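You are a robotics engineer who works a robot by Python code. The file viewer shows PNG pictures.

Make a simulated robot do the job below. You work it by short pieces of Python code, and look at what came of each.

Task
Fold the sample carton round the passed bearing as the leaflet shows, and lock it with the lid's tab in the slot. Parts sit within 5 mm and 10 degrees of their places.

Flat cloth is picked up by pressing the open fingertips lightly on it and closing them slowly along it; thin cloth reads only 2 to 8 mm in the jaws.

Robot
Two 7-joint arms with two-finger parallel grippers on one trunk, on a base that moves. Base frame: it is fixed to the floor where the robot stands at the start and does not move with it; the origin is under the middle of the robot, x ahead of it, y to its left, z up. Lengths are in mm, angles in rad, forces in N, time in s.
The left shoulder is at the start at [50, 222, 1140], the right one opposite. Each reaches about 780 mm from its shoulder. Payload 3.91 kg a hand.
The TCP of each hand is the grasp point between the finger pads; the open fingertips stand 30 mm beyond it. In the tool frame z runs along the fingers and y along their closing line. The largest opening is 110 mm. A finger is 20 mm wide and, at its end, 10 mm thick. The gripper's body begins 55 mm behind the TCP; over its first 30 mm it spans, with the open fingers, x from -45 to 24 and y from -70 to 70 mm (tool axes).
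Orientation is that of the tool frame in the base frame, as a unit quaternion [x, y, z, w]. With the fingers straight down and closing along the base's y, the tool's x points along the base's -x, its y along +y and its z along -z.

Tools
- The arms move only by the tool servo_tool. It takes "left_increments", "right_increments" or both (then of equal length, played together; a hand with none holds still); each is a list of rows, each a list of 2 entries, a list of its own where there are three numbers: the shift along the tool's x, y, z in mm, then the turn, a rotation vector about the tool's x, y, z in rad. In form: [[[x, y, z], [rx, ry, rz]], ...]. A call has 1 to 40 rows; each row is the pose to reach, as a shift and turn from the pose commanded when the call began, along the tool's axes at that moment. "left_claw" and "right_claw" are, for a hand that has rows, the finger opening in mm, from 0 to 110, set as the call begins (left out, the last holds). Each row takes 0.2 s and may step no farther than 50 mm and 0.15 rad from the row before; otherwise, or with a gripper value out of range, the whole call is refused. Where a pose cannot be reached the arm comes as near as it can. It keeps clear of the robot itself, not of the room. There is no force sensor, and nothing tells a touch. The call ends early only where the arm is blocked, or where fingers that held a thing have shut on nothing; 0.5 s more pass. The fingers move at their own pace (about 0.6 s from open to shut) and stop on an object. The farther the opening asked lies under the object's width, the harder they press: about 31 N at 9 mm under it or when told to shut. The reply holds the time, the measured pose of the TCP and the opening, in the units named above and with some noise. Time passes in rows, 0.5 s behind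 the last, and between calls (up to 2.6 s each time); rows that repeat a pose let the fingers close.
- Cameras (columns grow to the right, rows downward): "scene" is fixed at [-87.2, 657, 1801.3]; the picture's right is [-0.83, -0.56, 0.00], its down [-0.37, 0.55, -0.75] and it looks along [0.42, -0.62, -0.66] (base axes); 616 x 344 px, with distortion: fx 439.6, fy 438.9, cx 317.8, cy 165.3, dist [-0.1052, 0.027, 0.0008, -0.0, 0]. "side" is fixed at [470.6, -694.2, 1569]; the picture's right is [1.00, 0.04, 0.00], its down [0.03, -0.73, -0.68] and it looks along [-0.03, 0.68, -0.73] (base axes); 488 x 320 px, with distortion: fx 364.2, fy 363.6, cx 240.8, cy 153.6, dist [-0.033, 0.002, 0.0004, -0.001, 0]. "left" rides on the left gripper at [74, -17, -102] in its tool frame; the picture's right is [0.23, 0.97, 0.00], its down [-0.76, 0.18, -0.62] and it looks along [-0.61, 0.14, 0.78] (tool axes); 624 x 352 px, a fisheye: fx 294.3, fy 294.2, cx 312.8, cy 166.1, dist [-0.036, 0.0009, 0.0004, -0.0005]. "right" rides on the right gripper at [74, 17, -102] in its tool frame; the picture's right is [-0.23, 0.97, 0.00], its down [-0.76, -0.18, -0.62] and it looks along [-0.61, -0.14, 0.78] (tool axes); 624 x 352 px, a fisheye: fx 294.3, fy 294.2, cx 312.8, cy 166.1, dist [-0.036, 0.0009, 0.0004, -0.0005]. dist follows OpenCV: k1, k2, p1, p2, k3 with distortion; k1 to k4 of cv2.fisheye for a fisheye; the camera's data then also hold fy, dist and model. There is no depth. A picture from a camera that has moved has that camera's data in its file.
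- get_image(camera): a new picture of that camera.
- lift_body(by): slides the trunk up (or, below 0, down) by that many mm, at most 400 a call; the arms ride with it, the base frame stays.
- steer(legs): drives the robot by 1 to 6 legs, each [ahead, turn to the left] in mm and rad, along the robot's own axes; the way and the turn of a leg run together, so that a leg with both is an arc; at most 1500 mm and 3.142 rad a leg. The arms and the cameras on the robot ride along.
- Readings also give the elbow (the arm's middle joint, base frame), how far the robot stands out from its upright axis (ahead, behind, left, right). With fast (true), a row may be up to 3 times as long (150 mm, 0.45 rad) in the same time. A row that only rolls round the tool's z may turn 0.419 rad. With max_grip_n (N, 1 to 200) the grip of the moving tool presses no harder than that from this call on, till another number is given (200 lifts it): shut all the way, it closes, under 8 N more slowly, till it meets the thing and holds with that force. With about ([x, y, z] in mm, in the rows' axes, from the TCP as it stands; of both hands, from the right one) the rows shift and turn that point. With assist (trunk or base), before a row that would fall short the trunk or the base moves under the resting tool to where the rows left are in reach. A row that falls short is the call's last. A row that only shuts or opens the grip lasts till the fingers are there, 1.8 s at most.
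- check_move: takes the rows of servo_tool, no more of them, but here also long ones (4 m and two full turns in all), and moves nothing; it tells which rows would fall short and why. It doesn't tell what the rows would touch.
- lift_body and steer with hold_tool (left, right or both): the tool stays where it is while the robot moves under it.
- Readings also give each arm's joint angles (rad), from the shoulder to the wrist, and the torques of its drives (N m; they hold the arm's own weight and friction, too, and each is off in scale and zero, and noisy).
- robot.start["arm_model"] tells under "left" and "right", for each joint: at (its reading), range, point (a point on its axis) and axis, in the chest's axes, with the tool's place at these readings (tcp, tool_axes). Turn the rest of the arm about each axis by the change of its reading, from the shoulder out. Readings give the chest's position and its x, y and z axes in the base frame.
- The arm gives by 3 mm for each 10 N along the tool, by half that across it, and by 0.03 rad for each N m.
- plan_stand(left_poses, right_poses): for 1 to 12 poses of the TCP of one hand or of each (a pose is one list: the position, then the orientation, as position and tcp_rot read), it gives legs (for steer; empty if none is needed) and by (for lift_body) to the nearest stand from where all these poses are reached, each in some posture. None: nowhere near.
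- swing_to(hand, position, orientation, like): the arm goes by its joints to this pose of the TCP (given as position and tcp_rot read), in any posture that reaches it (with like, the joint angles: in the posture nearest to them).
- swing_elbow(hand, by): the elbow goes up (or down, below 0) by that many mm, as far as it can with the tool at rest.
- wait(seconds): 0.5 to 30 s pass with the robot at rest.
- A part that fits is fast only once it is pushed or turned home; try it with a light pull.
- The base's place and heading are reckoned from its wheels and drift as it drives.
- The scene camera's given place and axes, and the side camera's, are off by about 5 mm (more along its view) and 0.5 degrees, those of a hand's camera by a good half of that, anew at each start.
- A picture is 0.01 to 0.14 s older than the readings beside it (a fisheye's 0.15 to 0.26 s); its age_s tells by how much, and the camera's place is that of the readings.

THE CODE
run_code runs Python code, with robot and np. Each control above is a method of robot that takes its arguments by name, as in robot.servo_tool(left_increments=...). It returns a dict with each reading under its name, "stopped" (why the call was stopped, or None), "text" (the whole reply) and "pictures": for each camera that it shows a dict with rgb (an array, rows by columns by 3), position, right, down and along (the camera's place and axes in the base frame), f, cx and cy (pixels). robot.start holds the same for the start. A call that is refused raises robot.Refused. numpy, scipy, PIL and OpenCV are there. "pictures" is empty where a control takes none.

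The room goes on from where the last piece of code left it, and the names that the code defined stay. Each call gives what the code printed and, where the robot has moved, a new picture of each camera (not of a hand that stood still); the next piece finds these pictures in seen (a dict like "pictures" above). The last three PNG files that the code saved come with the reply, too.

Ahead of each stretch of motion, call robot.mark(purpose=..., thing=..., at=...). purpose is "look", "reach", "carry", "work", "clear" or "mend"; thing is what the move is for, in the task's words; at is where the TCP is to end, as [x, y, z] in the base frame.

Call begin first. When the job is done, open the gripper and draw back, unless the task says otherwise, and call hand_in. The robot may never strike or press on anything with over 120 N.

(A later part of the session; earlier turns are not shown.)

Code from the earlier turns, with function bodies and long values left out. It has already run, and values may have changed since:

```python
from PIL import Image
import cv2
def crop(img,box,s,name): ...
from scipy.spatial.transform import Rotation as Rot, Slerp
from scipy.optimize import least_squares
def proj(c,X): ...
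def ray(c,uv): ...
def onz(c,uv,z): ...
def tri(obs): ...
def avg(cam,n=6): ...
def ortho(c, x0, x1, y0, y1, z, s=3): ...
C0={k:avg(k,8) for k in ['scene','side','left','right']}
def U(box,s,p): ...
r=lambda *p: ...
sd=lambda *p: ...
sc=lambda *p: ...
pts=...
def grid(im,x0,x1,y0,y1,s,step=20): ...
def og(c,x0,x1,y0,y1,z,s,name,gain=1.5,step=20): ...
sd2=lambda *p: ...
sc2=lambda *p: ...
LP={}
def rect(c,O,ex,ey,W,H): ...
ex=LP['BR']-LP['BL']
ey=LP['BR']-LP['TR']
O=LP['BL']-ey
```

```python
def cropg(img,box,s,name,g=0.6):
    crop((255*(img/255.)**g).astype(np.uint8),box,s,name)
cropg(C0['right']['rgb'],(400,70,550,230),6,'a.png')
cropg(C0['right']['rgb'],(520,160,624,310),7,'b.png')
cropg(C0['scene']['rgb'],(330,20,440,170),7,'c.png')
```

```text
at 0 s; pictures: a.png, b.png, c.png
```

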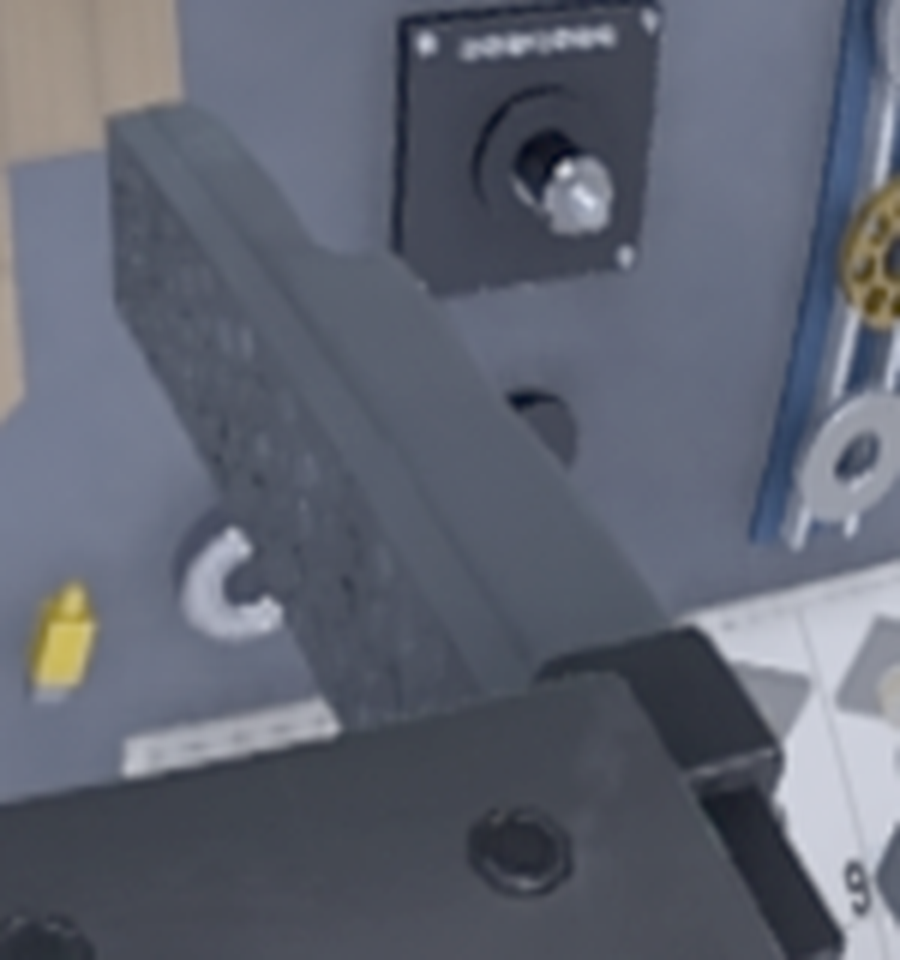

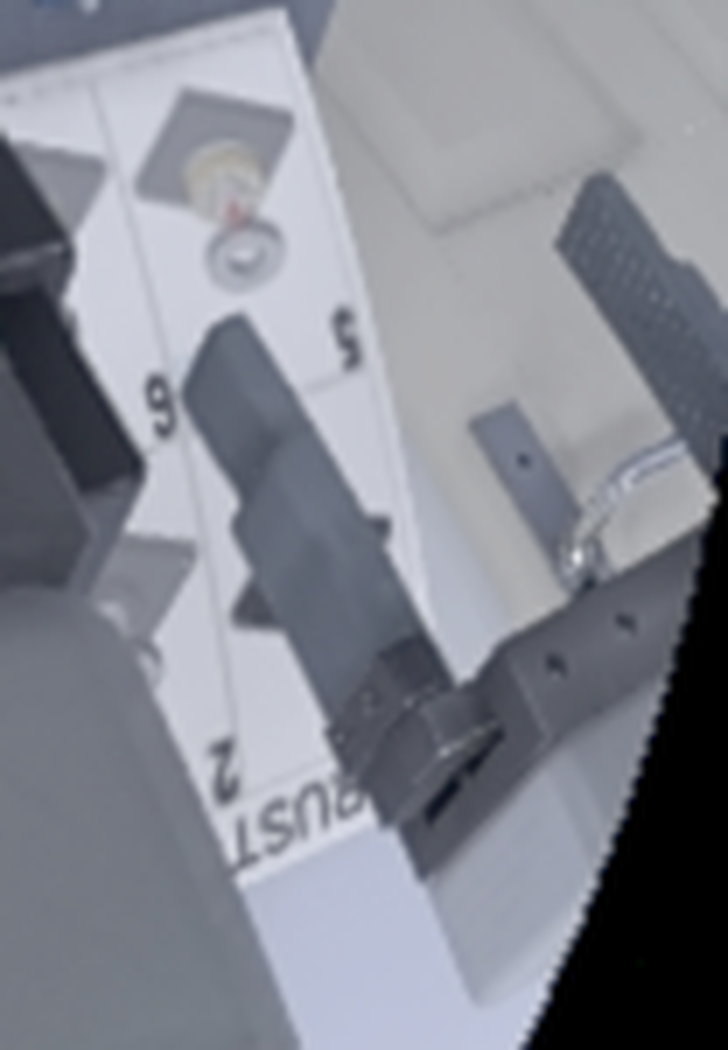

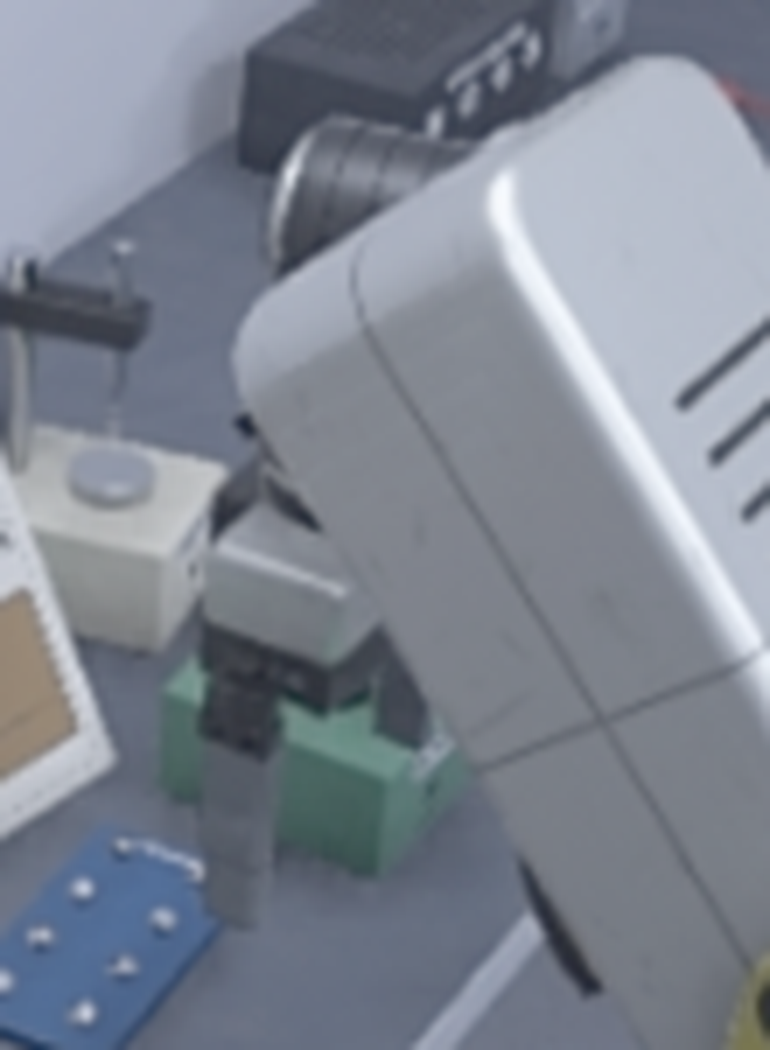

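```python
def pose(rd,h): return np.array(rd[h+'_position'],float),Rot.from_quat(rd[h+'_tcp_rot'])
def readavg(n=8):
    rs=[robot.get_image(camera='side') for i in range(n)]
    return rs
rs=readavg(3); print(rs[0].keys()); print(rs[0]['text'])
for h,nm in [('right','a.png'),('left','b.png')]:
    p,R=pose(robot.start,h)
    O=p+R.apply([10,-90,45]); im=rect(C0[h],O,R.apply([0,180,0]),R.apply([0,0,-110]),1440,880)
    im=(255*(im/255.)**.6).astype(np.uint8).copy()
    for y in range(-85,90,10):
        for z in range(-60,45,10): cv2.circle(im,(int((y+90)*8),int((45-z)*8)),2,(255,0,0) if (abs(y)==55 or z==30) else (255,255,0),-1)
    Image.fromarray(im).save(nm)
```

```text
dict_keys(['stopped', 'text', 'taken', 'pictures'])
taken
at 0 s; pictures: a.png, b.png
```

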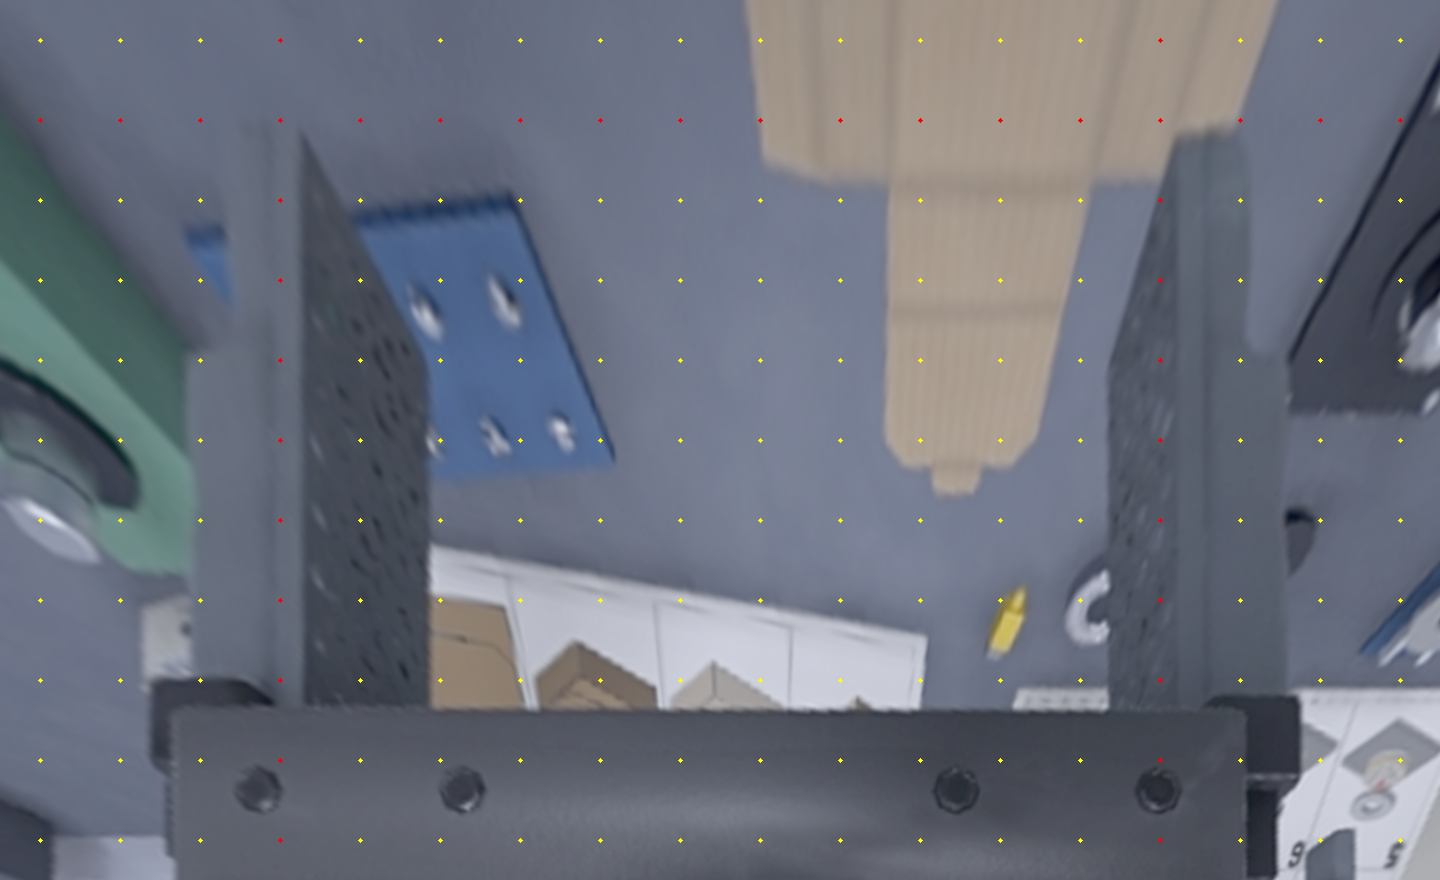

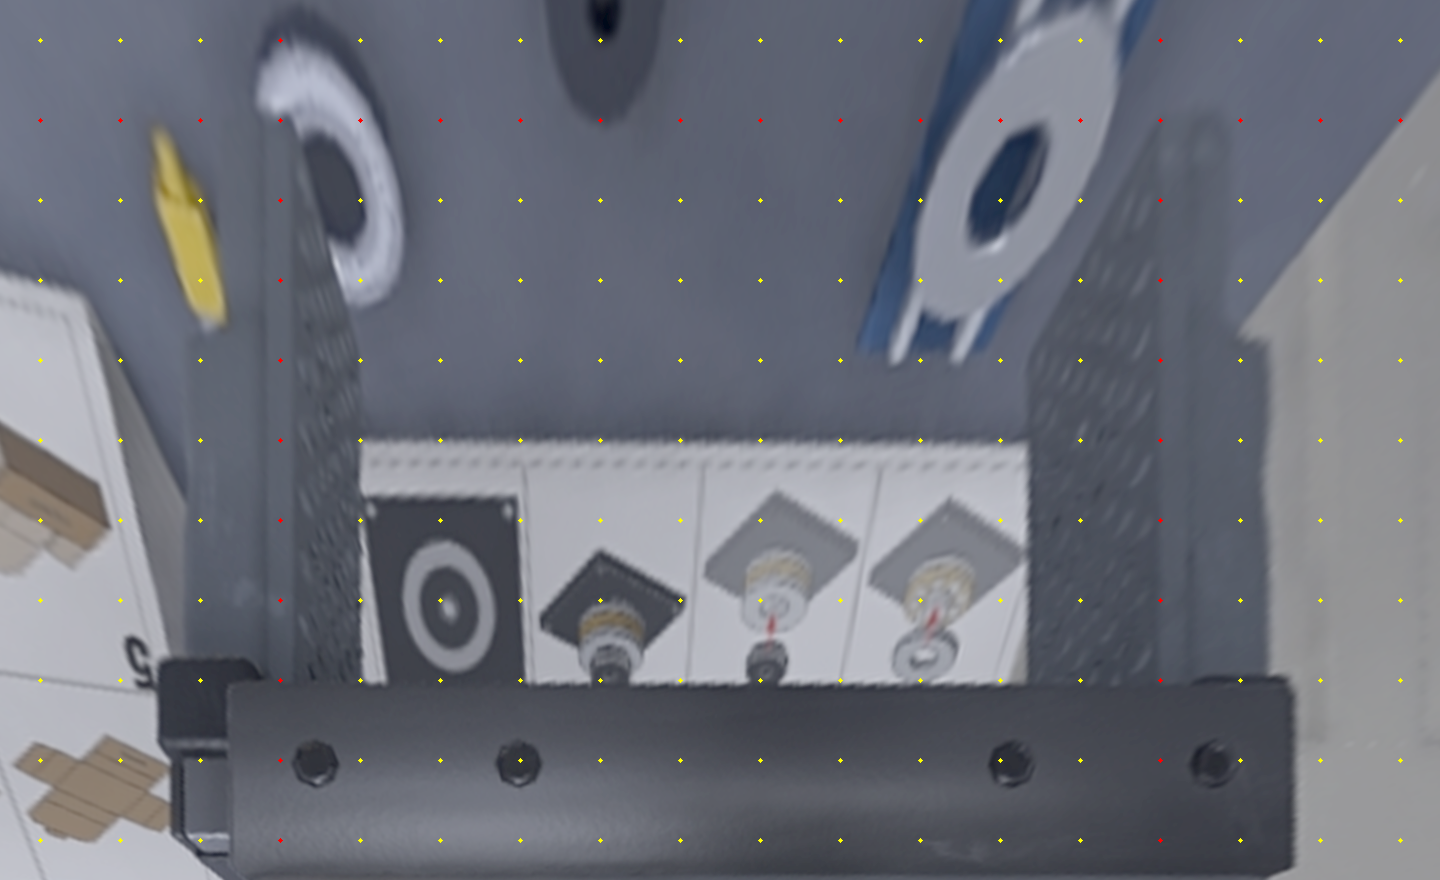

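```python
for i in range(4):
    c=robot.get_image(camera='left')['pictures']['left']; print(c['position'],c['along'],c['age_s'])
AM=robot.start['arm_model']; CH=np.array([0,0,1140.])
def fk(h,q,full=False):
    m=AM[h]; R=np.eye(3); t=np.zeros(3); pts=[]; ax=[]
    for i in range(7):
        p=np.array(m['point'][i]); a=np.array(m['axis'][i]); a=a/np.linalg.norm(a)
        pts.append(R@p+t+CH); ax.append(R@a)
        Ri=Rot.from_rotvec(a*(q[i]-m['at'][i])).as_matrix()
        t=t+R@(p-Ri@p); R=R@Ri
    T=R@np.array(m['tcp'])+t+CH; RT=R@np.array(m['tool_axes']).T
    return (T,RT,np.array(pts),np.array(ax)) if full else (T,RT)
def ik(h,p,R,q0):
    rg=np.array(AM[h]['range']); q0=np.clip(q0,rg[:,0]+1e-3,rg[:,1]-1e-3)
    def f(q):
        T,RT=fk(h,q); return np.r_[T-p,300*(Rot.from_matrix(RT)*R.inv()).as_rotvec(),1.0*(q-q0)]
    s=least_squares(f,q0,bounds=(rg[:,0],rg[:,1])); return s.x,np.linalg.norm(s.fun[:6])
R0=Rot.from_quat([0,1,0,0])
def ori(yaw=0,ty=0,tx=0):
    # yaw about vertical; then lean: ty>0 hand displaced to +y, tx>0 hand displaced to +x (deg)
    return Rot.from_euler('y',tx,degrees=True)*Rot.from_euler('x',-ty,degrees=True)*Rot.from_euler('z',yaw,degrees=True)*R0
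np.set_printoptions(precision=2,suppress=True,linewidth=160)
for h,p,o in [('left',[578,92,886],(0,0,0)),('left',[578,92,886],(45,0,0)),('left',[377,-29,886],(0,0,0)),('left',[377,82,883],(0,0,0)),('left',[377,45,905],(0,30,0)),('left',[377,45,905],(90,45,0)),('left',[535,-29,883],(0,0,0)),('left',[535,-29,883],(90,0,0)),
  ('right',[377,-140,883],(0,0,0)),('right',[377,-100,905],(0,-30,0)),('right',[250,-29,860],(0,0,-30)),('right',[250,-29,860],(0,0,0)),('right',[377,-90,900],(-90,-55,0)),('right',[285,-90,860],(-90,-55,0))]:
    q,e=ik(h,np.array(p),ori(*o),np.array(AM[h]['at'])); print(h,p,o,q,round(e,1),fk(h,q,1)[2][3])
og(C0['left'],530,630,40,140,868,8,'a.png',1.2,10)
og(C0['side'],530,630,40,140,868,8,'b.png',1.5,10)
og(C0['right'],530,630,40,140,868,8,'c.png',1.2,10)
```

```text
[ 379.4  194.9 1253.8] [ 0.6074  0.1411 -0.7817] 0.251
[ 379.4  194.9 1253.8] [ 0.6074  0.1411 -0.7817] 0.251
[ 379.4  194.9 1253.8] [ 0.6074  0.1411 -0.7817] 0.251
[ 379.4  194.9 1253.8] [ 0.6074  0.1411 -0.7817] 0.251
left [578, 92, 886] (0, 0, 0) [ 1.45  0.19 -1.57  0.87 -1.65  1.48 -2.45] 0.0 [ 343.89  258.58 1104.06]
left [578, 92, 886] (45, 0, 0) [ 1.44  0.19 -1.56  0.87 -1.66  1.48 -1.67] 0.0 [ 343.72  258.57 1102.74]
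left [377, -29, 886] (0, 0, 0) [ 1.38  0.19 -1.58  1.7  -1.76  1.55 -1.63] 0.0 [ 341.07  257.31 1084.94]
left [377, 82, 883] (0, 0, 0) [ 1.36  0.55 -1.56  1.95 -1.77  1.54 -1.75] 0.0 [ 307.78  362.   1085.33]
left [377, 45, 905] (0, 30, 0) [ 1.21  0.74 -1.4   2.02 -1.67  1.12 -1.92] 0.0 [ 269.74  407.89 1061.16]
left [377, 45, 905] (90, 45, 0) [ 1.14  0.86 -1.41  2.02 -1.5   0.84 -0.58] 0.0 [ 242.01  434.05 1054.95]
left [535, -29, 883] (0, 0, 0) [ 1.44 -0.06 -1.59  0.85 -1.66  1.48 -2.23] 0.0 [ 343.5   185.13 1101.7 ]
left [535, -29, 883] (90, 0, 0) [ 1.43 -0.06 -1.56  0.85 -1.69  1.49 -0.66] 0.0 [ 343.01  185.13 1098.12]
right [377, -140, 883] (0, 0, 0) [ 1.39  0.75 -1.59  2.03 -1.76  1.5  -1.85] 0.0 [ 277.71 -409.99 1097.14]
right [377, -100, 905] (0, -30, 0) [ 1.19  0.91 -1.37  2.06 -1.58  1.12 -2.07] 0.0 [ 234.53 -446.08 1070.83]
right [250, -29, 860] (0, 0, -30) [ 1.39  0.13 -2.    2.4  -2.4   1.78 -0.8 ] 0.0 [ 341.31 -242.54 1079.35]
right [250, -29, 860] (0, 0, 0) [ 1.32  0.35 -1.72  2.24 -1.9   1.54 -1.24] 0.0 [ 326.21 -306.96 1065.96]
right [377, -90, 900] (-90, -55, 0) [ 1.08  1.03 -1.44  1.99 -1.12  0.71 -1.04] 0.0 [ 200.48 -467.7  1062.27]
right [285, -90, 860] (-90, -55, 0) [ 0.97  1.17 -1.6   2.24 -1.35  0.48 -0.97] 0.0 [ 160.6  -488.38 1063.37]
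at 0 s; pictures: a.png, b.png, c.png
```

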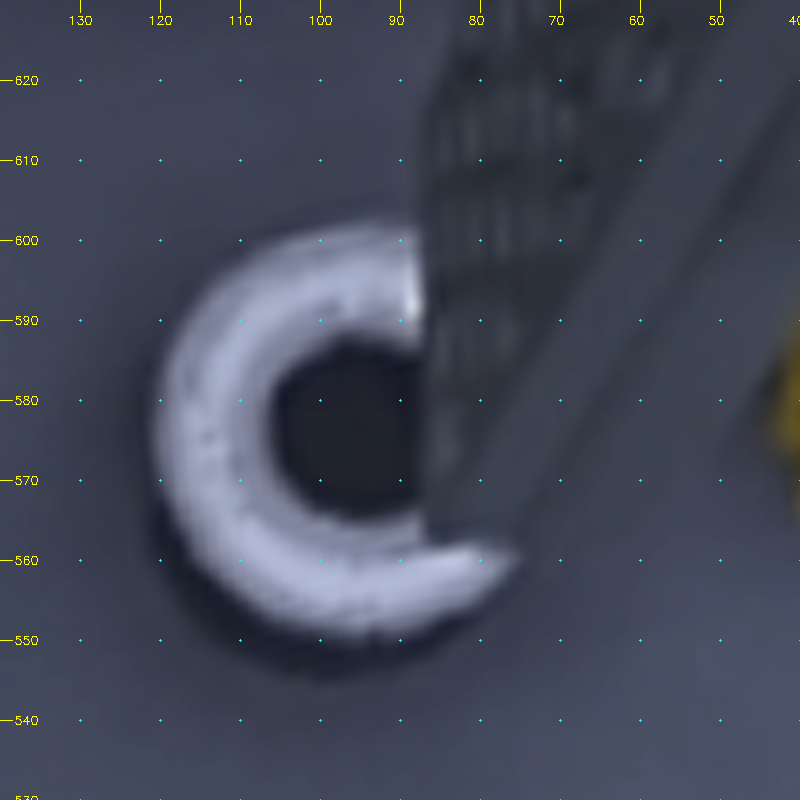

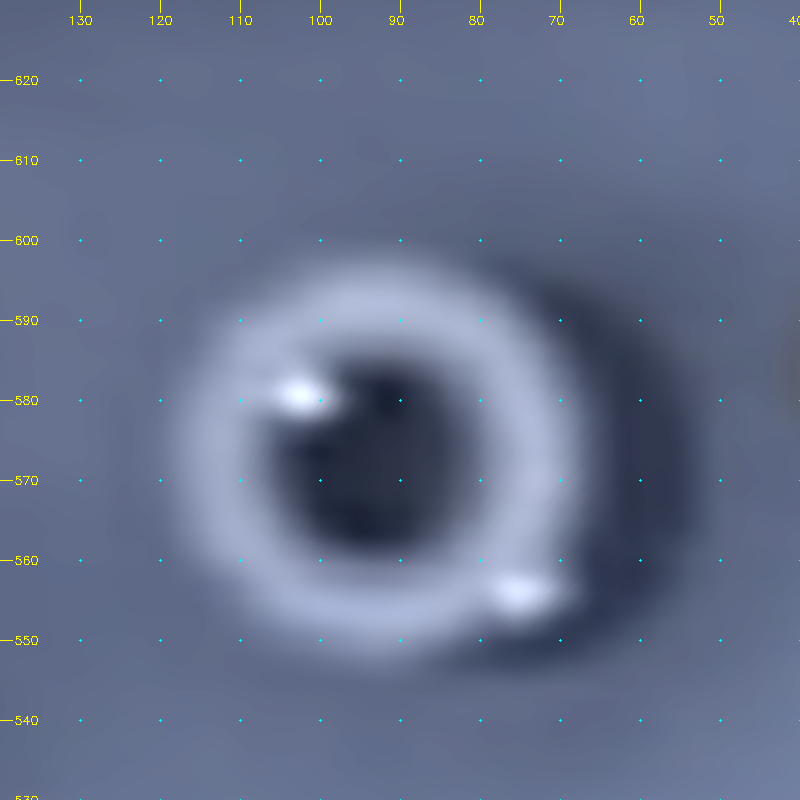

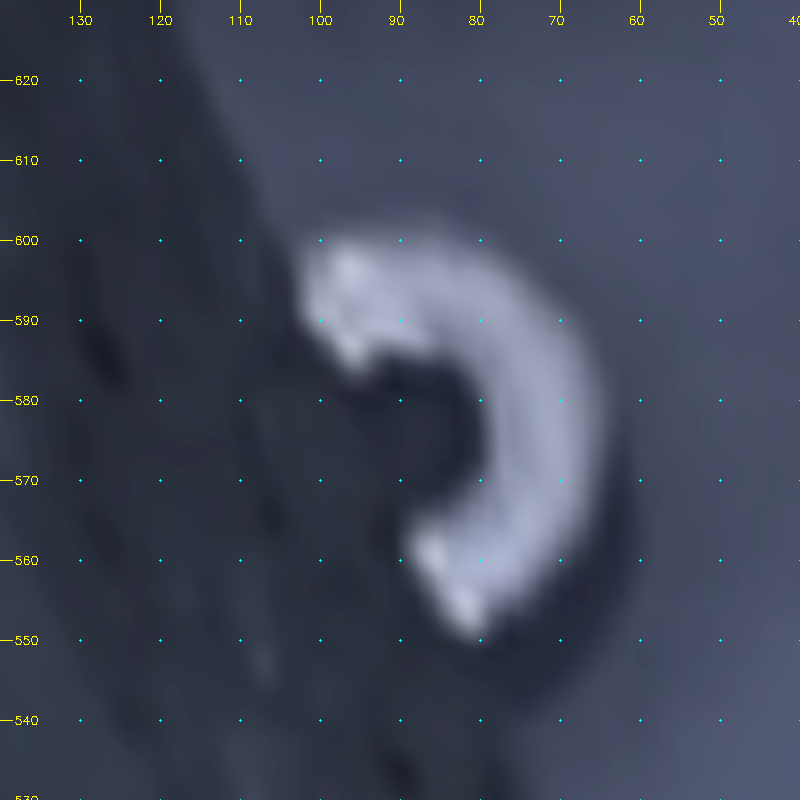

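```python
from scipy.interpolate import PchipInterpolator
CMD={h:(np.array(AM[h]['tcp'])+CH,R0) for h in ['left','right']}
LOG=[]
def rows_for(h,poses):
    p0,Ra=CMD[h]
    return [[Ra.inv().apply(np.asarray(p)-p0).tolist(),(Ra.inv()*R).as_rotvec().tolist()] for p,R in poses]
def path(h,wps,n,off=(0,0,0),ease=True,ts=None):
    # wps: list of (pos of tool point off, Rot)
    off=np.array(off,float); p0,Ra=CMD[h]
    Ps=np.array([p0+Ra.apply(off)]+[np.array(w[0],float) for w in wps]); Rs=[Ra]+[w[1] for w in wps]
    if ts is None:
        d=[max(np.linalg.norm(Ps[i+1]-Ps[i]),200*(Rs[i].inv()*Rs[i+1]).magnitude(),1e-3) for i in range(len(wps))]
        ts=np.r_[0,np.cumsum(d)]
    else: ts=np.r_[0,ts].astype(float)
    ts=ts/ts[-1]
    u=np.arange(1,n+1)/n
    if ease: u=0.35*u+0.65*(1-np.cos(np.pi*u))/2
    u=np.clip(u,0,1)
    f=PchipInterpolator(ts,Ps); sl=Slerp(ts,Rot.concatenate(Rs))
    return [(f(t)-sl(t).apply(off),sl(t)) for t in u]
def report(rd):
    for h in ['left','right']:
        p,R=pose(rd,h)
        print(h,'tcp',p,'err',p-CMD[h][0],'rot err(mrad)',(1000*(R*CMD[h][1].inv()).as_rotvec()).round(0),'open',rd[h+'_opening'],'q',np.array(rd[h+'_joint angles']),'tq',np.array(rd[h+'_joint torques']))
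    print('t',rd['t'],'stopped',rd['stopped'],'chest',rd['chest position'],rd['robot x, y, heading'])
def play(L=None,R=None,check=False,**kw):
    a={}
    if L is not None and R is not None:
        n=max(len(L),len(R)); L=L+[L[-1]]*(n-len(L)); R=R+[R[-1]]*(n-len(R))
    if L is not None: a['left_increments']=rows_for('left',L)
    if R is not None: a['right_increments']=rows_for('right',R)
    if check:
        print(robot.check_move(**a)['text']); return
    rd=robot.servo_tool(**a,**kw)
    if L is not None: CMD['left']=L[-1]
    if R is not None: CMD['right']=R[-1]
    LOG.append((dict(CMD),rd)); report(rd)
    if rd['stopped']: print(rd['text'])
    return rd
L=path('left',[([566,95,950],R0)],12); R=path('right',[([330,-185,1000],R0)],12)
play(L,R,check=True)
robot.mark(purpose='reach',thing='passed bearing',at=[576,93,886])
rd=play(L,R,left_claw=72,right_claw=0); print(rd['text'])
```

```text
every row is in reach
left tcp [565.8  96.5 948.8] err [-0.2  1.5 -1.2] rot err(mrad) [0. 2. 2.] open 71.9 q [ 1.62  0.26 -1.68  1.01 -1.48  1.51 -2.39] tq [18.83  0.69  5.58  0.37 -0.11  0.13  0.09]
right tcp [ 331.1 -184.2  999.5] err [ 1.1  0.8 -0.5] rot err(mrad) [2. 0. 0.] open 0.0 q [ 1.72  0.97 -1.55  2.25 -1.41  1.63 -1.85] tq [ 8.97 -1.03  4.74 -1.13 -0.07  0.    0.02]
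t 2.9 stopped None chest [-0.6, 1.0, 1139.9] [1.8, 4.0, -0.001]
t: 2.9
left_position: [565.8, 96.5, 948.8]
left_tcp_rot: [-0.001, 1.0, 0.0, -0.001]
left_opening: 71.9
left_joint angles: [1.621, 0.255, -1.681, 1.012, -1.477, 1.515, -2.388]
left_joint torques: [18.83, 0.69, 5.58, 0.37, -0.11, 0.13, 0.09]
left_elbow: [339.9, 277.9, 1152.6]
right_position: [331.1, -184.2, 999.5]
right_tcp_rot: [0.0, 1.0, 0.001, 0.0]
right_opening: 0.0
right_joint angles: [1.723, 0.969, -1.546, 2.255, -1.408, 1.632, -1.848]
right_joint torques: [8.97, -1.03, 4.74, -1.13, -0.07, 0.0, 0.02]
right_elbow: [232.3, -457.2, 1172.1]
left joints allow a turn about the tool's z of: [0.524, -5.411]
right joints allow a turn about the tool's z of: [4.887, -1.047]
trunk travel left (down, up): [-382.0, 100.0]
robot x, y, heading: [1.8, 4.0, -0.001]
stands out: [614.0, 293.0, 344.0, 515.0]
chest position: [-0.6, 1.0, 1139.9]
chest axes: [[1.0, 0.0, 0.0001], [0.0, 1.0, -0.0001], [-0.0001, 0.0001, 1.0]]
at 3 s; pictures: scene, right, left, side
```

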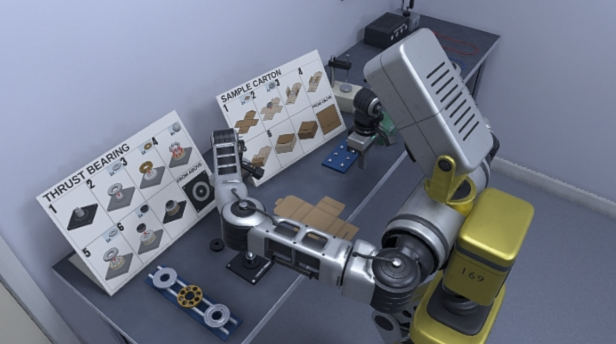

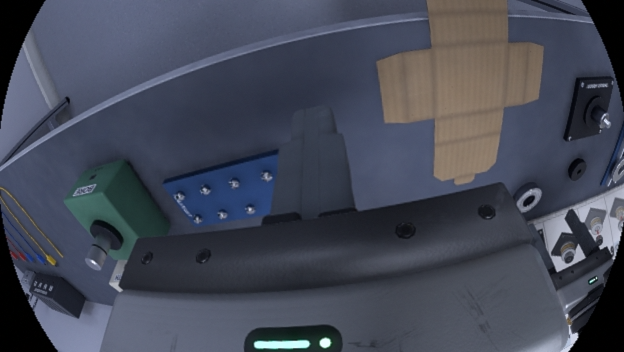

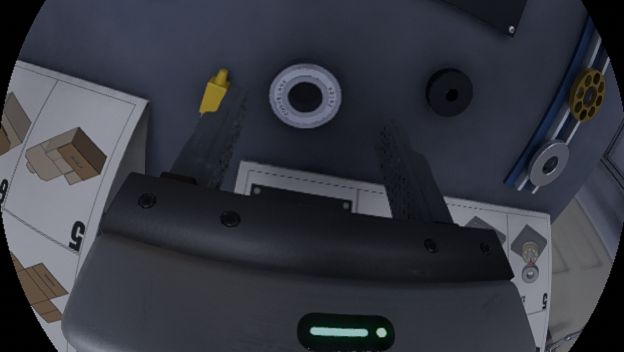

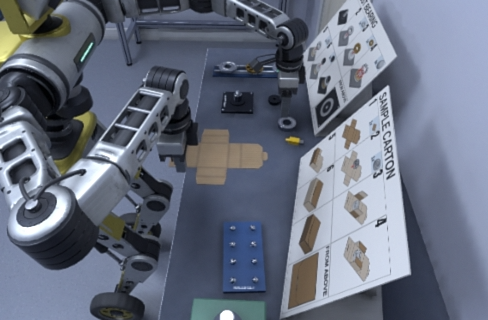

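```python
C1={k:avg(k,6) for k in ['scene','side','left','right']}
for h in ['left','right']:
    print(h,C0[h]['position']-(np.array(AM[h]['tcp'])+CH),C1[h]['position']-CMD[h][0], '| vs reading',C0[h]['position']-pose(robot.start,h)[0],C1[h]['position']-pose(rd,h)[0],'fk',fk(h,rd[h+'_joint angles'])[0], C0[h]['along']*1000,C1[h]['along']*1000)
og(C1['left'],530,630,0,140,868,8,'a.png',1.2,10)
og(C1['right'],280,540,-150,90,853.5,4,'b.png',1.4,20)
cropg(C1['left']['rgb'],(0,50,160,310),5,'c.png',.8)
```

```text
left [-72.7 -17.3 102.7] [-73.7 -16.6 100.8] | vs reading [-72.4 -16.6 101.5] [-73.5 -18.1 102. ] fk [566.22  96.11 947.99] [ 607.4  141.1 -781.7] [ 606.2  142.4 -782.4]
right [-75.6  18.  103.6] [-73.7  17.9 102.9] | vs reading [-75.3  18.8 102.5] [-74.8  17.1 103.4] fk [ 330.65 -185.36  999.48] [ 607.5 -142.1 -781.5] [ 607.  -141.2 -782.1]
at 3 s; pictures: a.png, b.png, c.png
```

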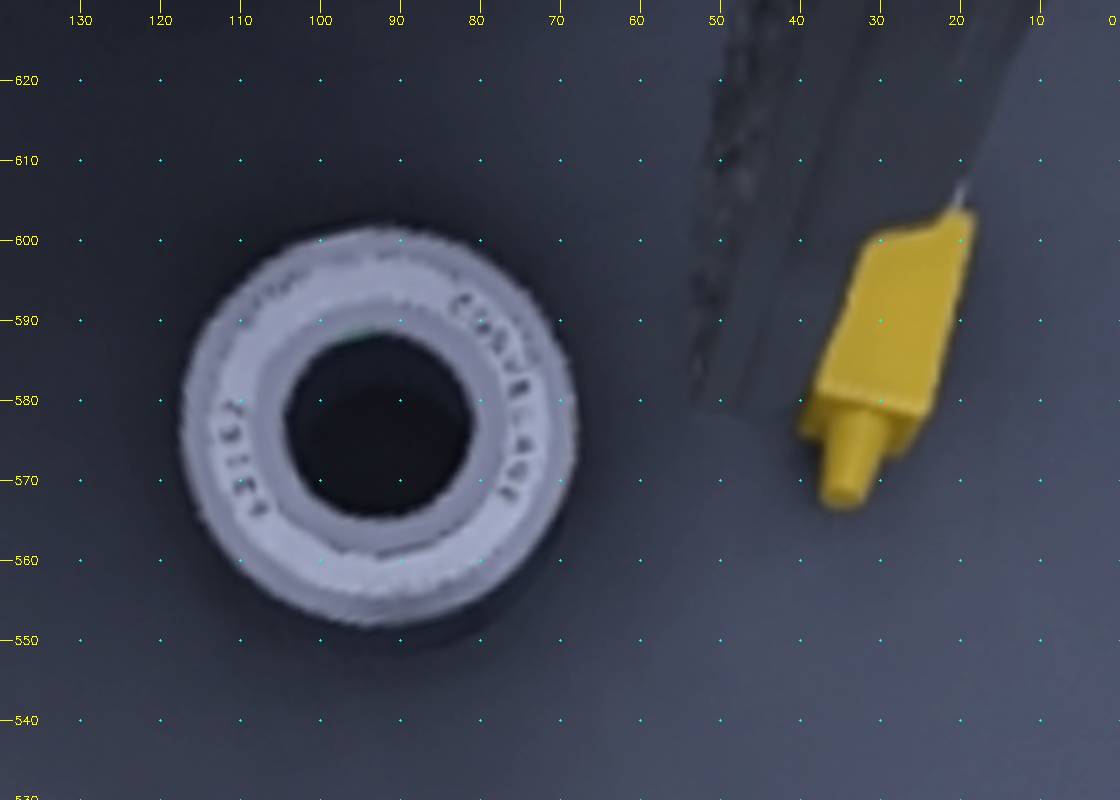

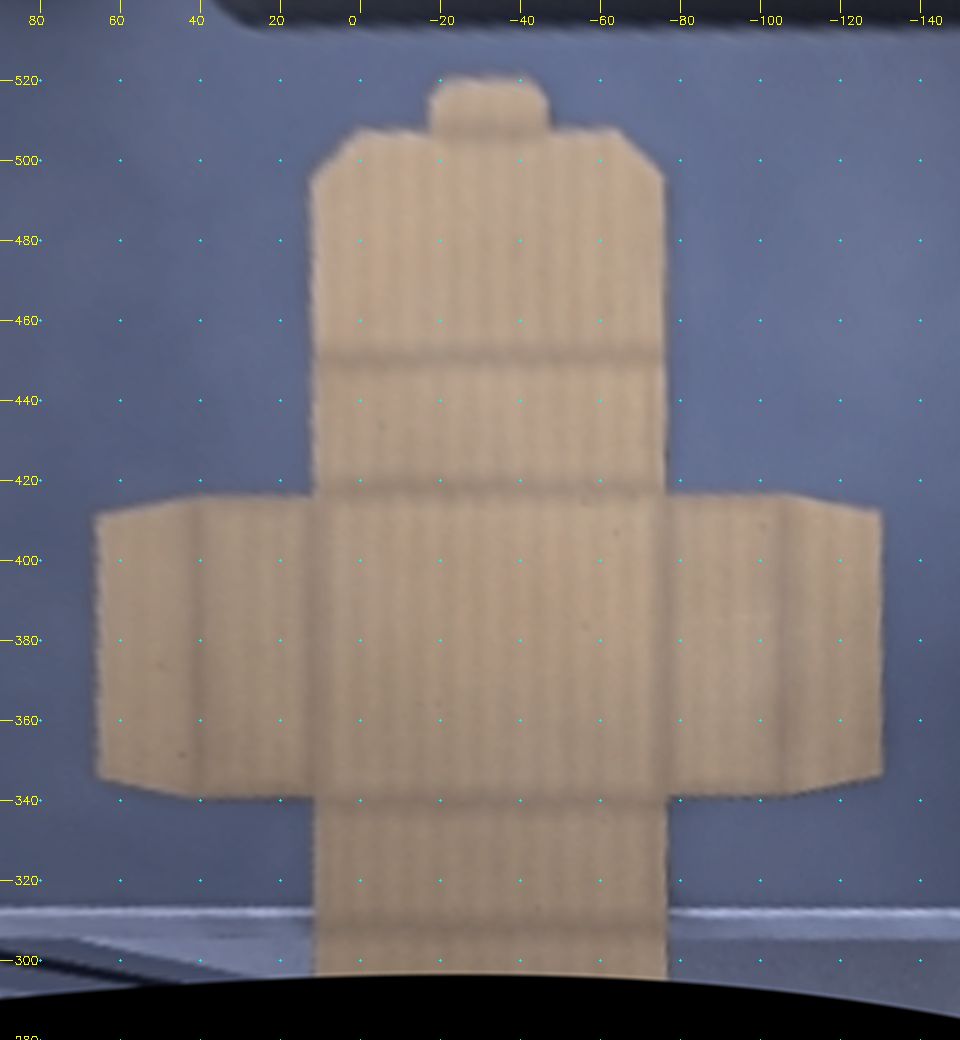

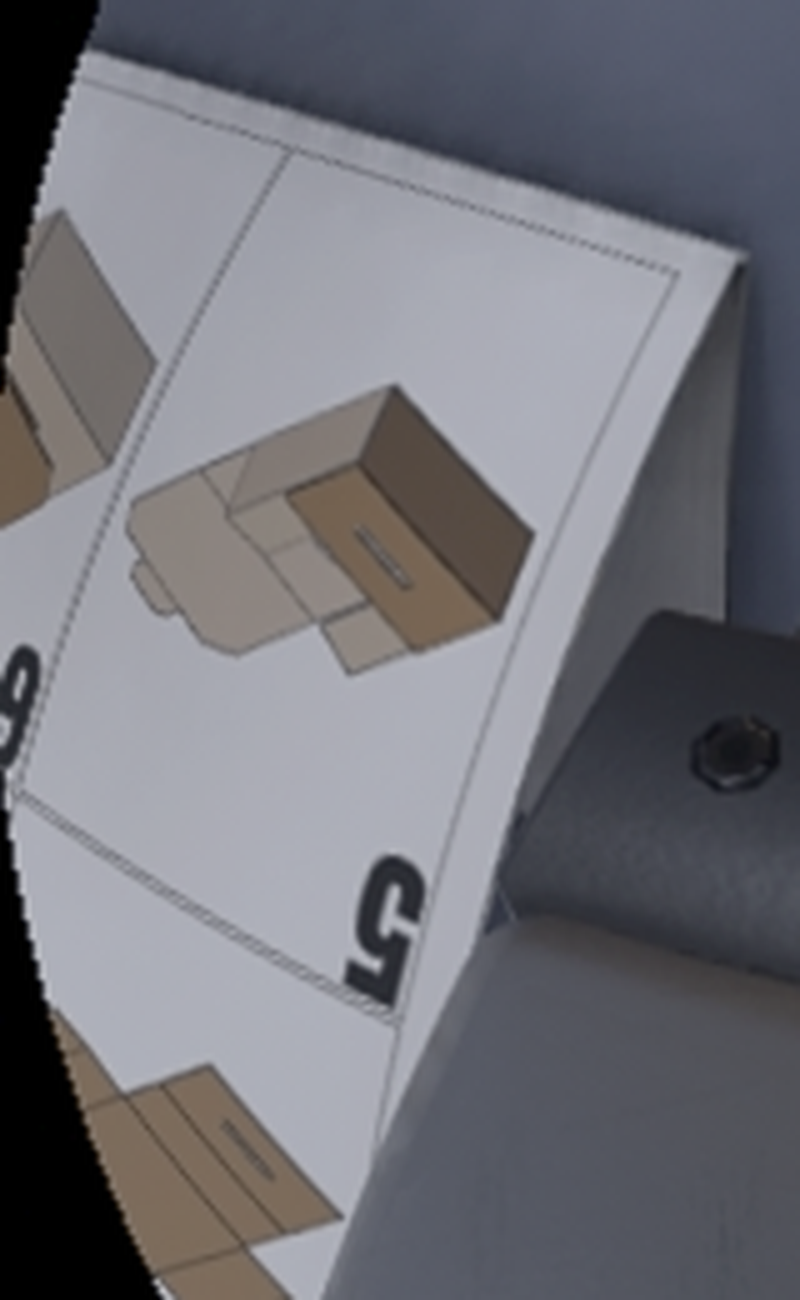

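```python
from scipy.ndimage import map_coordinates, gaussian_filter1d
def corr(c,d):
    c=dict(c); R=np.array([c['right'],c['down'],c['along']]); u,_,vt=np.linalg.svd(R); R=u@vt
    c['position']=c['position']+R.T@d[:3]; R2=Rot.from_rotvec(np.array(d[3:6])/1000).as_matrix().T@R
    c['right'],c['down'],c['along']=R2; return c
def camrays(c,uv):
    R=np.array([c['right'],c['down'],c['along']]); return np.array([R@ray(c,u) for u in uv])
def blank(g):
    cx,cy,z,yaw,w,b,sw,S,bf,F,Lc,Le,wc,wt,T=g
    half=[((-F,0),(-F,w)),((-F,w),(-b,w)),((-b,w),(-b,sw)),((-b,sw),(-bf,S)),((-bf,S),(bf,S)),((bf,S),(b,sw)),((b,sw),(b,w)),((b,w),(Lc,w)),((Lc,w),(Le,wc)),((Le,wc),(Le,wt)),((Le,wt),(T-4,wt)),((T,wt-4),(T,0))]
    seg=half+[((q[0],-q[1]),(p[0],-p[1])) for p,q in half]
    s=np.array(seg,float); c_,s_=np.cos(yaw/1000),np.sin(yaw/1000)
    return np.stack([cx+c_*s[...,0]-s_*s[...,1],cy+s_*s[...,0]+c_*s[...,1],np.full(s.shape[:2],z)],-1)
def edgepts(c,segs,rng=5,margin=2.5):
    img=c['rgb'].astype(float); out=[]
    for i,(A,B) in enumerate(segs):
        a,b=proj(c,[A,B]); Lp=np.linalg.norm(a-b)
        if Lp<2*margin+.5: continue
        for t in np.linspace(margin/Lp,1-margin/Lp,max(2,int(Lp/2))):
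            u,u2=proj(c,[A+t*(B-A),A+(t+.01)*(B-A)]); d=(u2-u)/np.linalg.norm(u2-u); n=np.array([-d[1],d[0]])
            if not(7<u[0]<img.shape[1]-7 and 7<u[1]<img.shape[0]-7): continue
            k=np.arange(-rng-2,rng+2.01,.25); q=u+k[:,None]*n
            pr=[map_coordinates(img[...,ch],[q[:,1],q[:,0]],order=1) for ch in range(3)]
            rb=pr[0]-pr[2]
            if rb[:6].mean()<rb[-6:].mean(): pr=[p[::-1] for p in pr]; q=q[::-1]; rb=rb[::-1]
            if rb[:6].mean()<12 or rb[-6:].mean()>-14: continue
            gr=-gaussian_filter1d(pr[0],2.5,order=1); j=np.argmax(gr[6:-6])+6
            w=np.clip(gr[j-6:j+7]-.3*gr[j],0,None); out.append((i,(q[j-6:j+7]*w[:,None]).sum(0)/w.sum()))
    return out
g0=np.array([377,-29.5,853.5,0,44.7,38,75.5,99.7,33.5,112.5,119,130.5,33,14.7,144.])
views=[('scene',C0['scene']),('side',C0['side']),('left',C0['left']),('right',C0['right']),('right',C1['right']),('left',C1['left'])]
EP=[edgepts(c,blank(g0)) for k,c in views]; print([len(e) for e in EP])
# finger corners (tool frame) as seen in the start pictures
FP={}
for h,pp in [('right',[((301,130),(10,-55,30)),((1176,136),(10,55,30)),((429,372),(-10,-55,30)),((1108,376),(-10,55,30))]),('left',[((291,116),(10,-55,30)),((1162,116),(10,55,30)),((360,362),(-10,-55,30)),((1029,360),(-10,55,30))])]:
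    p,R=pose(robot.start,h)
    FP[h]=[(proj(C0[h],p+R.apply([10,a[0]/8-90,45-a[1]/8]))[0],np.array(X,float)) for a,X in pp]
MOUNT={}
for h,sg in [('left',-1),('right',1)]:
    al=np.array([-.6070,-sg*.1417,.7819]); rt=np.array([-sg*.2273,.9738,0]); al/=np.linalg.norm(al); rt-=al*(al@rt); rt/=np.linalg.norm(rt)
    MOUNT[h]=dict(C0[h],position=np.array([74,sg*17.3,-102.3]),right=rt,down=np.cross(al,rt),along=al)
def circpts(c,cen,r,sign,rng=4):
    img=c['rgb'].astype(float).mean(2); out=[]
    for a in np.arange(0,2*np.pi,.15):
        e=np.array([np.cos(a),np.sin(a),0]); u,u2=proj(c,[cen+r*e,cen+(r+1)*e]); n=(u2-u)/np.linalg.norm(u2-u)
        k=np.arange(-rng-1.5,rng+1.51,.25); q=u+k[:,None]*n; pr=map_coordinates(img,[q[:,1],q[:,0]],order=1)
        gr=sign*gaussian_filter1d(pr,2.5,order=1); j=np.argmax(gr[6:-6])+6
        if gr[j]>4: w=np.clip(gr[j-6:j+7]-.3*gr[j],0,None); out.append((q[j-6:j+7]*w[:,None]).sum(0)/w.sum())
    return np.array(out)
BP={i:circpts(views[i][1],np.array([576,92.5,868]),25,-1,3) for i in [1,2,5]}
CAMS=['scene','side','left','right']
ER=[(np.array([i for i,u in e],int),camrays(c,[u for i,u in e])) for e,(k,c) in zip(EP,views)]
BR={i:camrays(views[i][1],BP[i]) for i in BP}
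def segres(c,segs,idx,rays):
    R=np.array([c['right'],c['down'],c['along']]); n=np.cross(segs[:,0]-c['position'],segs[:,1]-c['position']); n/=np.linalg.norm(n,axis=1)[:,None]
    return c['f']*np.sum((rays@R)*n[idx],1)
def res(x,v=False):
    g=x[:15]; cc={k:x[15+6*i:21+6*i] for i,k in enumerate(CAMS)}; b=x[39:43]; bias=x[43:47]; vn=x[47:].reshape(-1,6); r=[]
    segs=blank(g)
    for i,(k,c) in enumerate(views):
        c=corr(c,cc[k]+vn[i]); r+= [vn[i]/np.array([.7,.7,.7,1,1,1])]
        if len(ER[i][0]):
            e=segres(c,segs,*ER[i])+bias[CAMS.index(k)]; r.append(e/.4)
            if v: print(k,'edge med',np.median(abs(e)))
        if i in BR:
            R=np.array([c['right'],c['down'],c['along']]); d=BR[i]@R; t=(b[2]-c['position'][2])/d[:,2]; X=c['position']+d*t[:,None]
            e=(np.linalg.norm(X[:,:2]-b[:2],axis=1)-b[3])/t*c['f']; r.append(e/.6)
            if v: print(k,'circ med',np.median(abs(e)))
    for k in CAMS: r.append(cc[k]/(np.array([4,4,7,7,7,7]) if k in('scene','side') else np.array([2,2,3,4,4,4])))
    for h in FP:
        e=proj(corr(MOUNT[h],cc[h]),[X for u,X in FP[h]])-np.array([u for u,X in FP[h]]); r.append(e.ravel()/.8)
        if v: print(h,e.ravel())
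    r.append(bias/.15)
    return np.concatenate(r)
x0=np.r_[g0,np.zeros(24),576,92.5,868,25,np.zeros(4),np.zeros(6*len(views))]
s=least_squares(res,x0,loss='soft_l1',f_scale=1.5); res(s.x,1)
sd_=np.sqrt(np.diag(np.linalg.inv(s.jac.T@s.jac)))
print(s.x[:15],sd_[:4]); print(s.x[15:39].reshape(4,6)); print(s.x[39:47],sd_[39:43]); print(s.x[47:].reshape(-1,6))
```

```text
[107, 114, 49, 227, 264, 0]
scene edge med 0.09454852890608054
side edge med 0.28693399197134395
side circ med 0.17137132330023655
left edge med 0.06300054215141161
left circ med 0.15440769581217315
right edge med 0.08333591942628185
right edge med 0.07948283648258675
left circ med 0.0933049656971249
right [-0.22 -0.02  0.1  -0.65  0.89  0.34 -0.5  -0.01]
left [-0.07 -0.61  0.24 -0.6  -0.06  0.83 -0.35  0.91]
[378.93 -29.82 848.57   4.58  45.11  38.3   76.49 100.28  33.5  113.38 120.14 131.91  32.92  15.09 144.9 ] [0.72 0.56 1.29 2.19]
[[-1.18  2.59 -2.15  1.38  2.21 -6.23]
 [ 2.31 -0.57 -0.35 -4.9   5.84 -6.29]
 [-0.49  1.6   0.   -0.4  -1.53  2.12]
 [-1.75 -1.44 -0.18 -1.14  2.96  0.18]]
[580.66  92.83 862.81  25.41  -0.04   0.06  -0.06   0.04] [1.04 0.62 1.32 0.18]
[[-0.04  0.07 -0.02  0.03  0.04 -0.11]
 [ 0.07 -0.02 -0.   -0.09  0.1  -0.11]
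 [ 0.13  0.08 -0.11 -0.05 -0.04  0.12]
 [-0.24  0.44  0.89 -0.72  0.21 -0.16]
 [-0.04 -0.11 -1.35  0.49 -0.11  0.34]
 [ 0.11 -0.33  0.28  0.17  0.05  0.02]]
at 3 s; pictures: none, as the robot has not moved
```

```python
G=s.x[:15].copy(); CC={k:s.x[15+6*i:21+6*i].copy() for i,k in enumerate(CAMS)}
def snap(ks=('scene','side','left','right'),n=5):
    o={}
    for k in ks:
        raw=avg(k,n); o[k]=corr(raw,CC[k]); o[k]['raw']=raw
    return o
rd=play(path('left',[([579,92.5,908],R0),([580.6,92.2,882],R0)],7))
rd=play([CMD['left']],left_claw=0,max_grip_n=15)
C2=snap(['left'])
og(C2['left'],530,630,30,160,862.8,8,'a.png',1.4,10)
```

```text
left tcp [580.5  92.  882.1] err [-0.1 -0.2  0.1] rot err(mrad) [0. 0. 2.] open 71.9 q [ 1.5   0.17 -1.71  0.84 -1.52  1.41 -2.47] tq [18.01  0.68  4.66  0.56 -0.14  0.12  0.06]
right tcp [ 331.  -184.1  999.7] err [ 1.   0.9 -0.3] rot err(mrad) [2. 0. 0.] open 0.0 q [ 1.72  0.97 -1.55  2.25 -1.41  1.63 -1.85] tq [ 8.88 -0.42  4.81 -1.05 -0.01 -0.01  0.04]
t 4.7 stopped None chest [-0.5, 0.9, 1139.9] [1.8, 4.0, -0.001]
left tcp [580.4  92.3 881.8] err [-0.2  0.1 -0.2] rot err(mrad) [0. 0. 2.] open 0.8 q [ 1.5   0.17 -1.71  0.84 -1.52  1.41 -2.47] tq [18.53  0.15  4.84  0.34 -0.06  0.21  0.05]
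right tcp [ 331.  -184.1  999.7] err [ 1.   0.9 -0.3] rot err(mrad) [2. 0. 0.] open 0.0 q [ 1.72  0.97 -1.55  2.25 -1.41  1.63 -1.85] tq [ 9.22 -0.72  4.56 -0.63  0.02 -0.04 -0.04]
t 7.9 stopped None chest [-0.5, 1.0, 1139.9] [1.8, 4.0, -0.001]
at 8 s; pictures: scene, left, side, a.png
```

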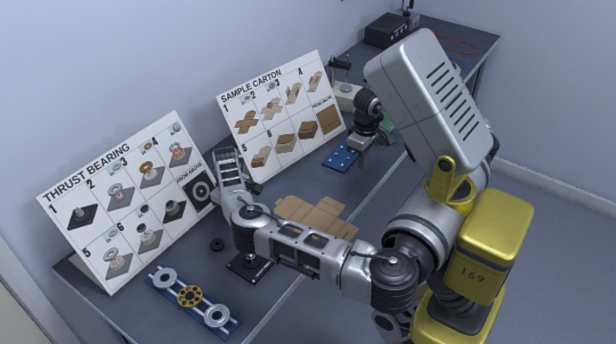

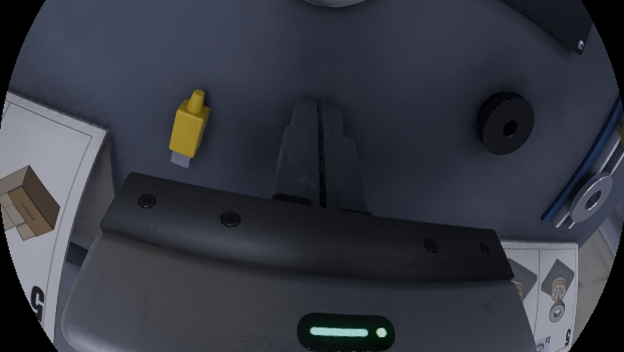

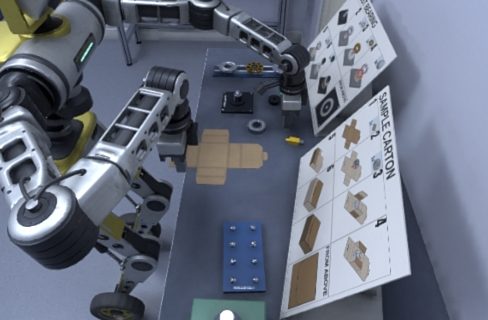

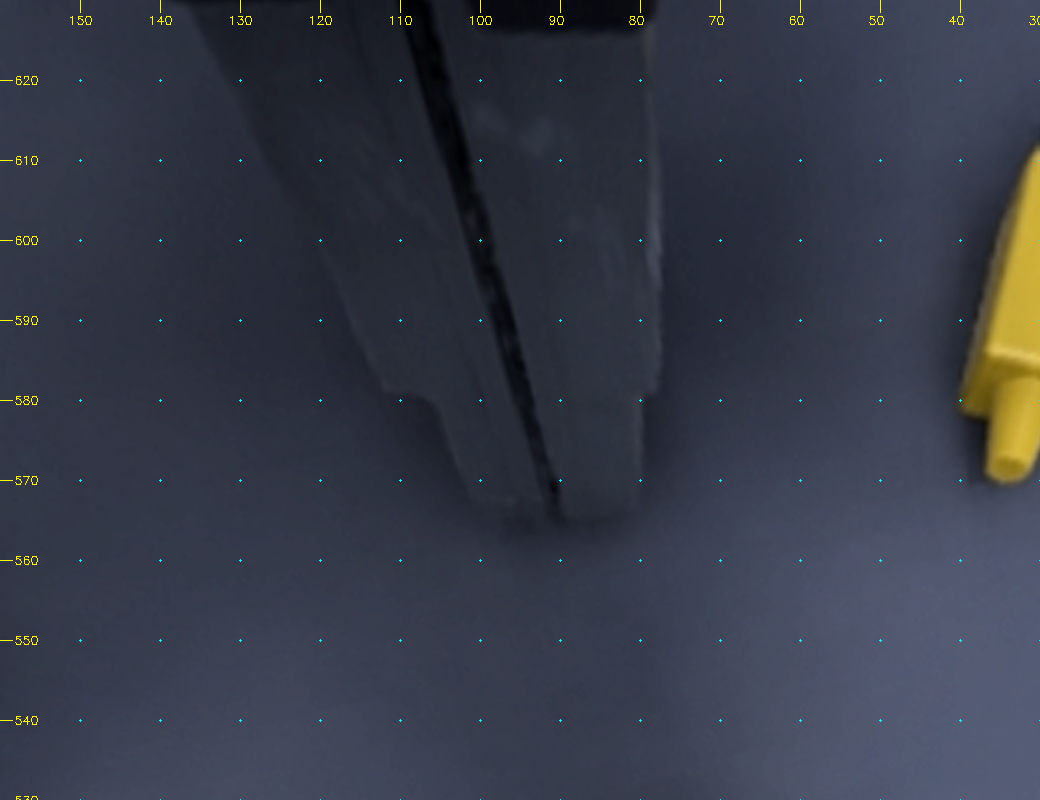

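```python
print(LOG[-1][1]['text'])
pre=LOG[-2][1]['pictures']; print(pre.keys())
if 'left' in pre:
    c=corr(pre['left'],CC['left']); cropg(c['rgb'],(150,0,480,230),4,'a.png')
    og(c,530,630,30,160,862.8,8,'b.png',1.4,10)
C2=snap()
og(C2['side'],440,630,20,170,862.8,5,'c.png',1.4,10)
```

```text
t: 7.9
left_position: [580.4, 92.3, 881.8]
left_tcp_rot: [-0.001, 1.0, 0.0, 0.0]
left_opening: 0.8
left_joint angles: [1.499, 0.173, -1.712, 0.845, -1.52, 1.41, -2.466]
left_joint torques: [18.53, 0.15, 4.84, 0.34, -0.06, 0.21, 0.05]
left_elbow: [344.6, 251.9, 1118.8]
right_position: [331.0, -184.1, 999.7]
right_tcp_rot: [0.0, 1.0, 0.001, 0.0]
right_opening: 0.0
right_joint angles: [1.723, 0.967, -1.546, 2.255, -1.408, 1.632, -1.848]
right_joint torques: [9.22, -0.72, 4.56, -0.63, 0.02, -0.04, -0.04]
right_elbow: [232.3, -457.2, 1172.1]
left joints allow a turn about the tool's z of: [0.524, -5.411]
trunk travel left (down, up): [-382.0, 100.0]
robot x, y, heading: [1.8, 4.0, -0.001]
stands out: [628.0, 293.0, 321.0, 515.0]
chest position: [-0.5, 1.0, 1139.9]
chest axes: [[1.0, 0.0, 0.0], [0.0, 1.0, 0.0], [0.0, 0.0, 1.0]]
dict_keys([])
at 8 s; pictures: c.png
```

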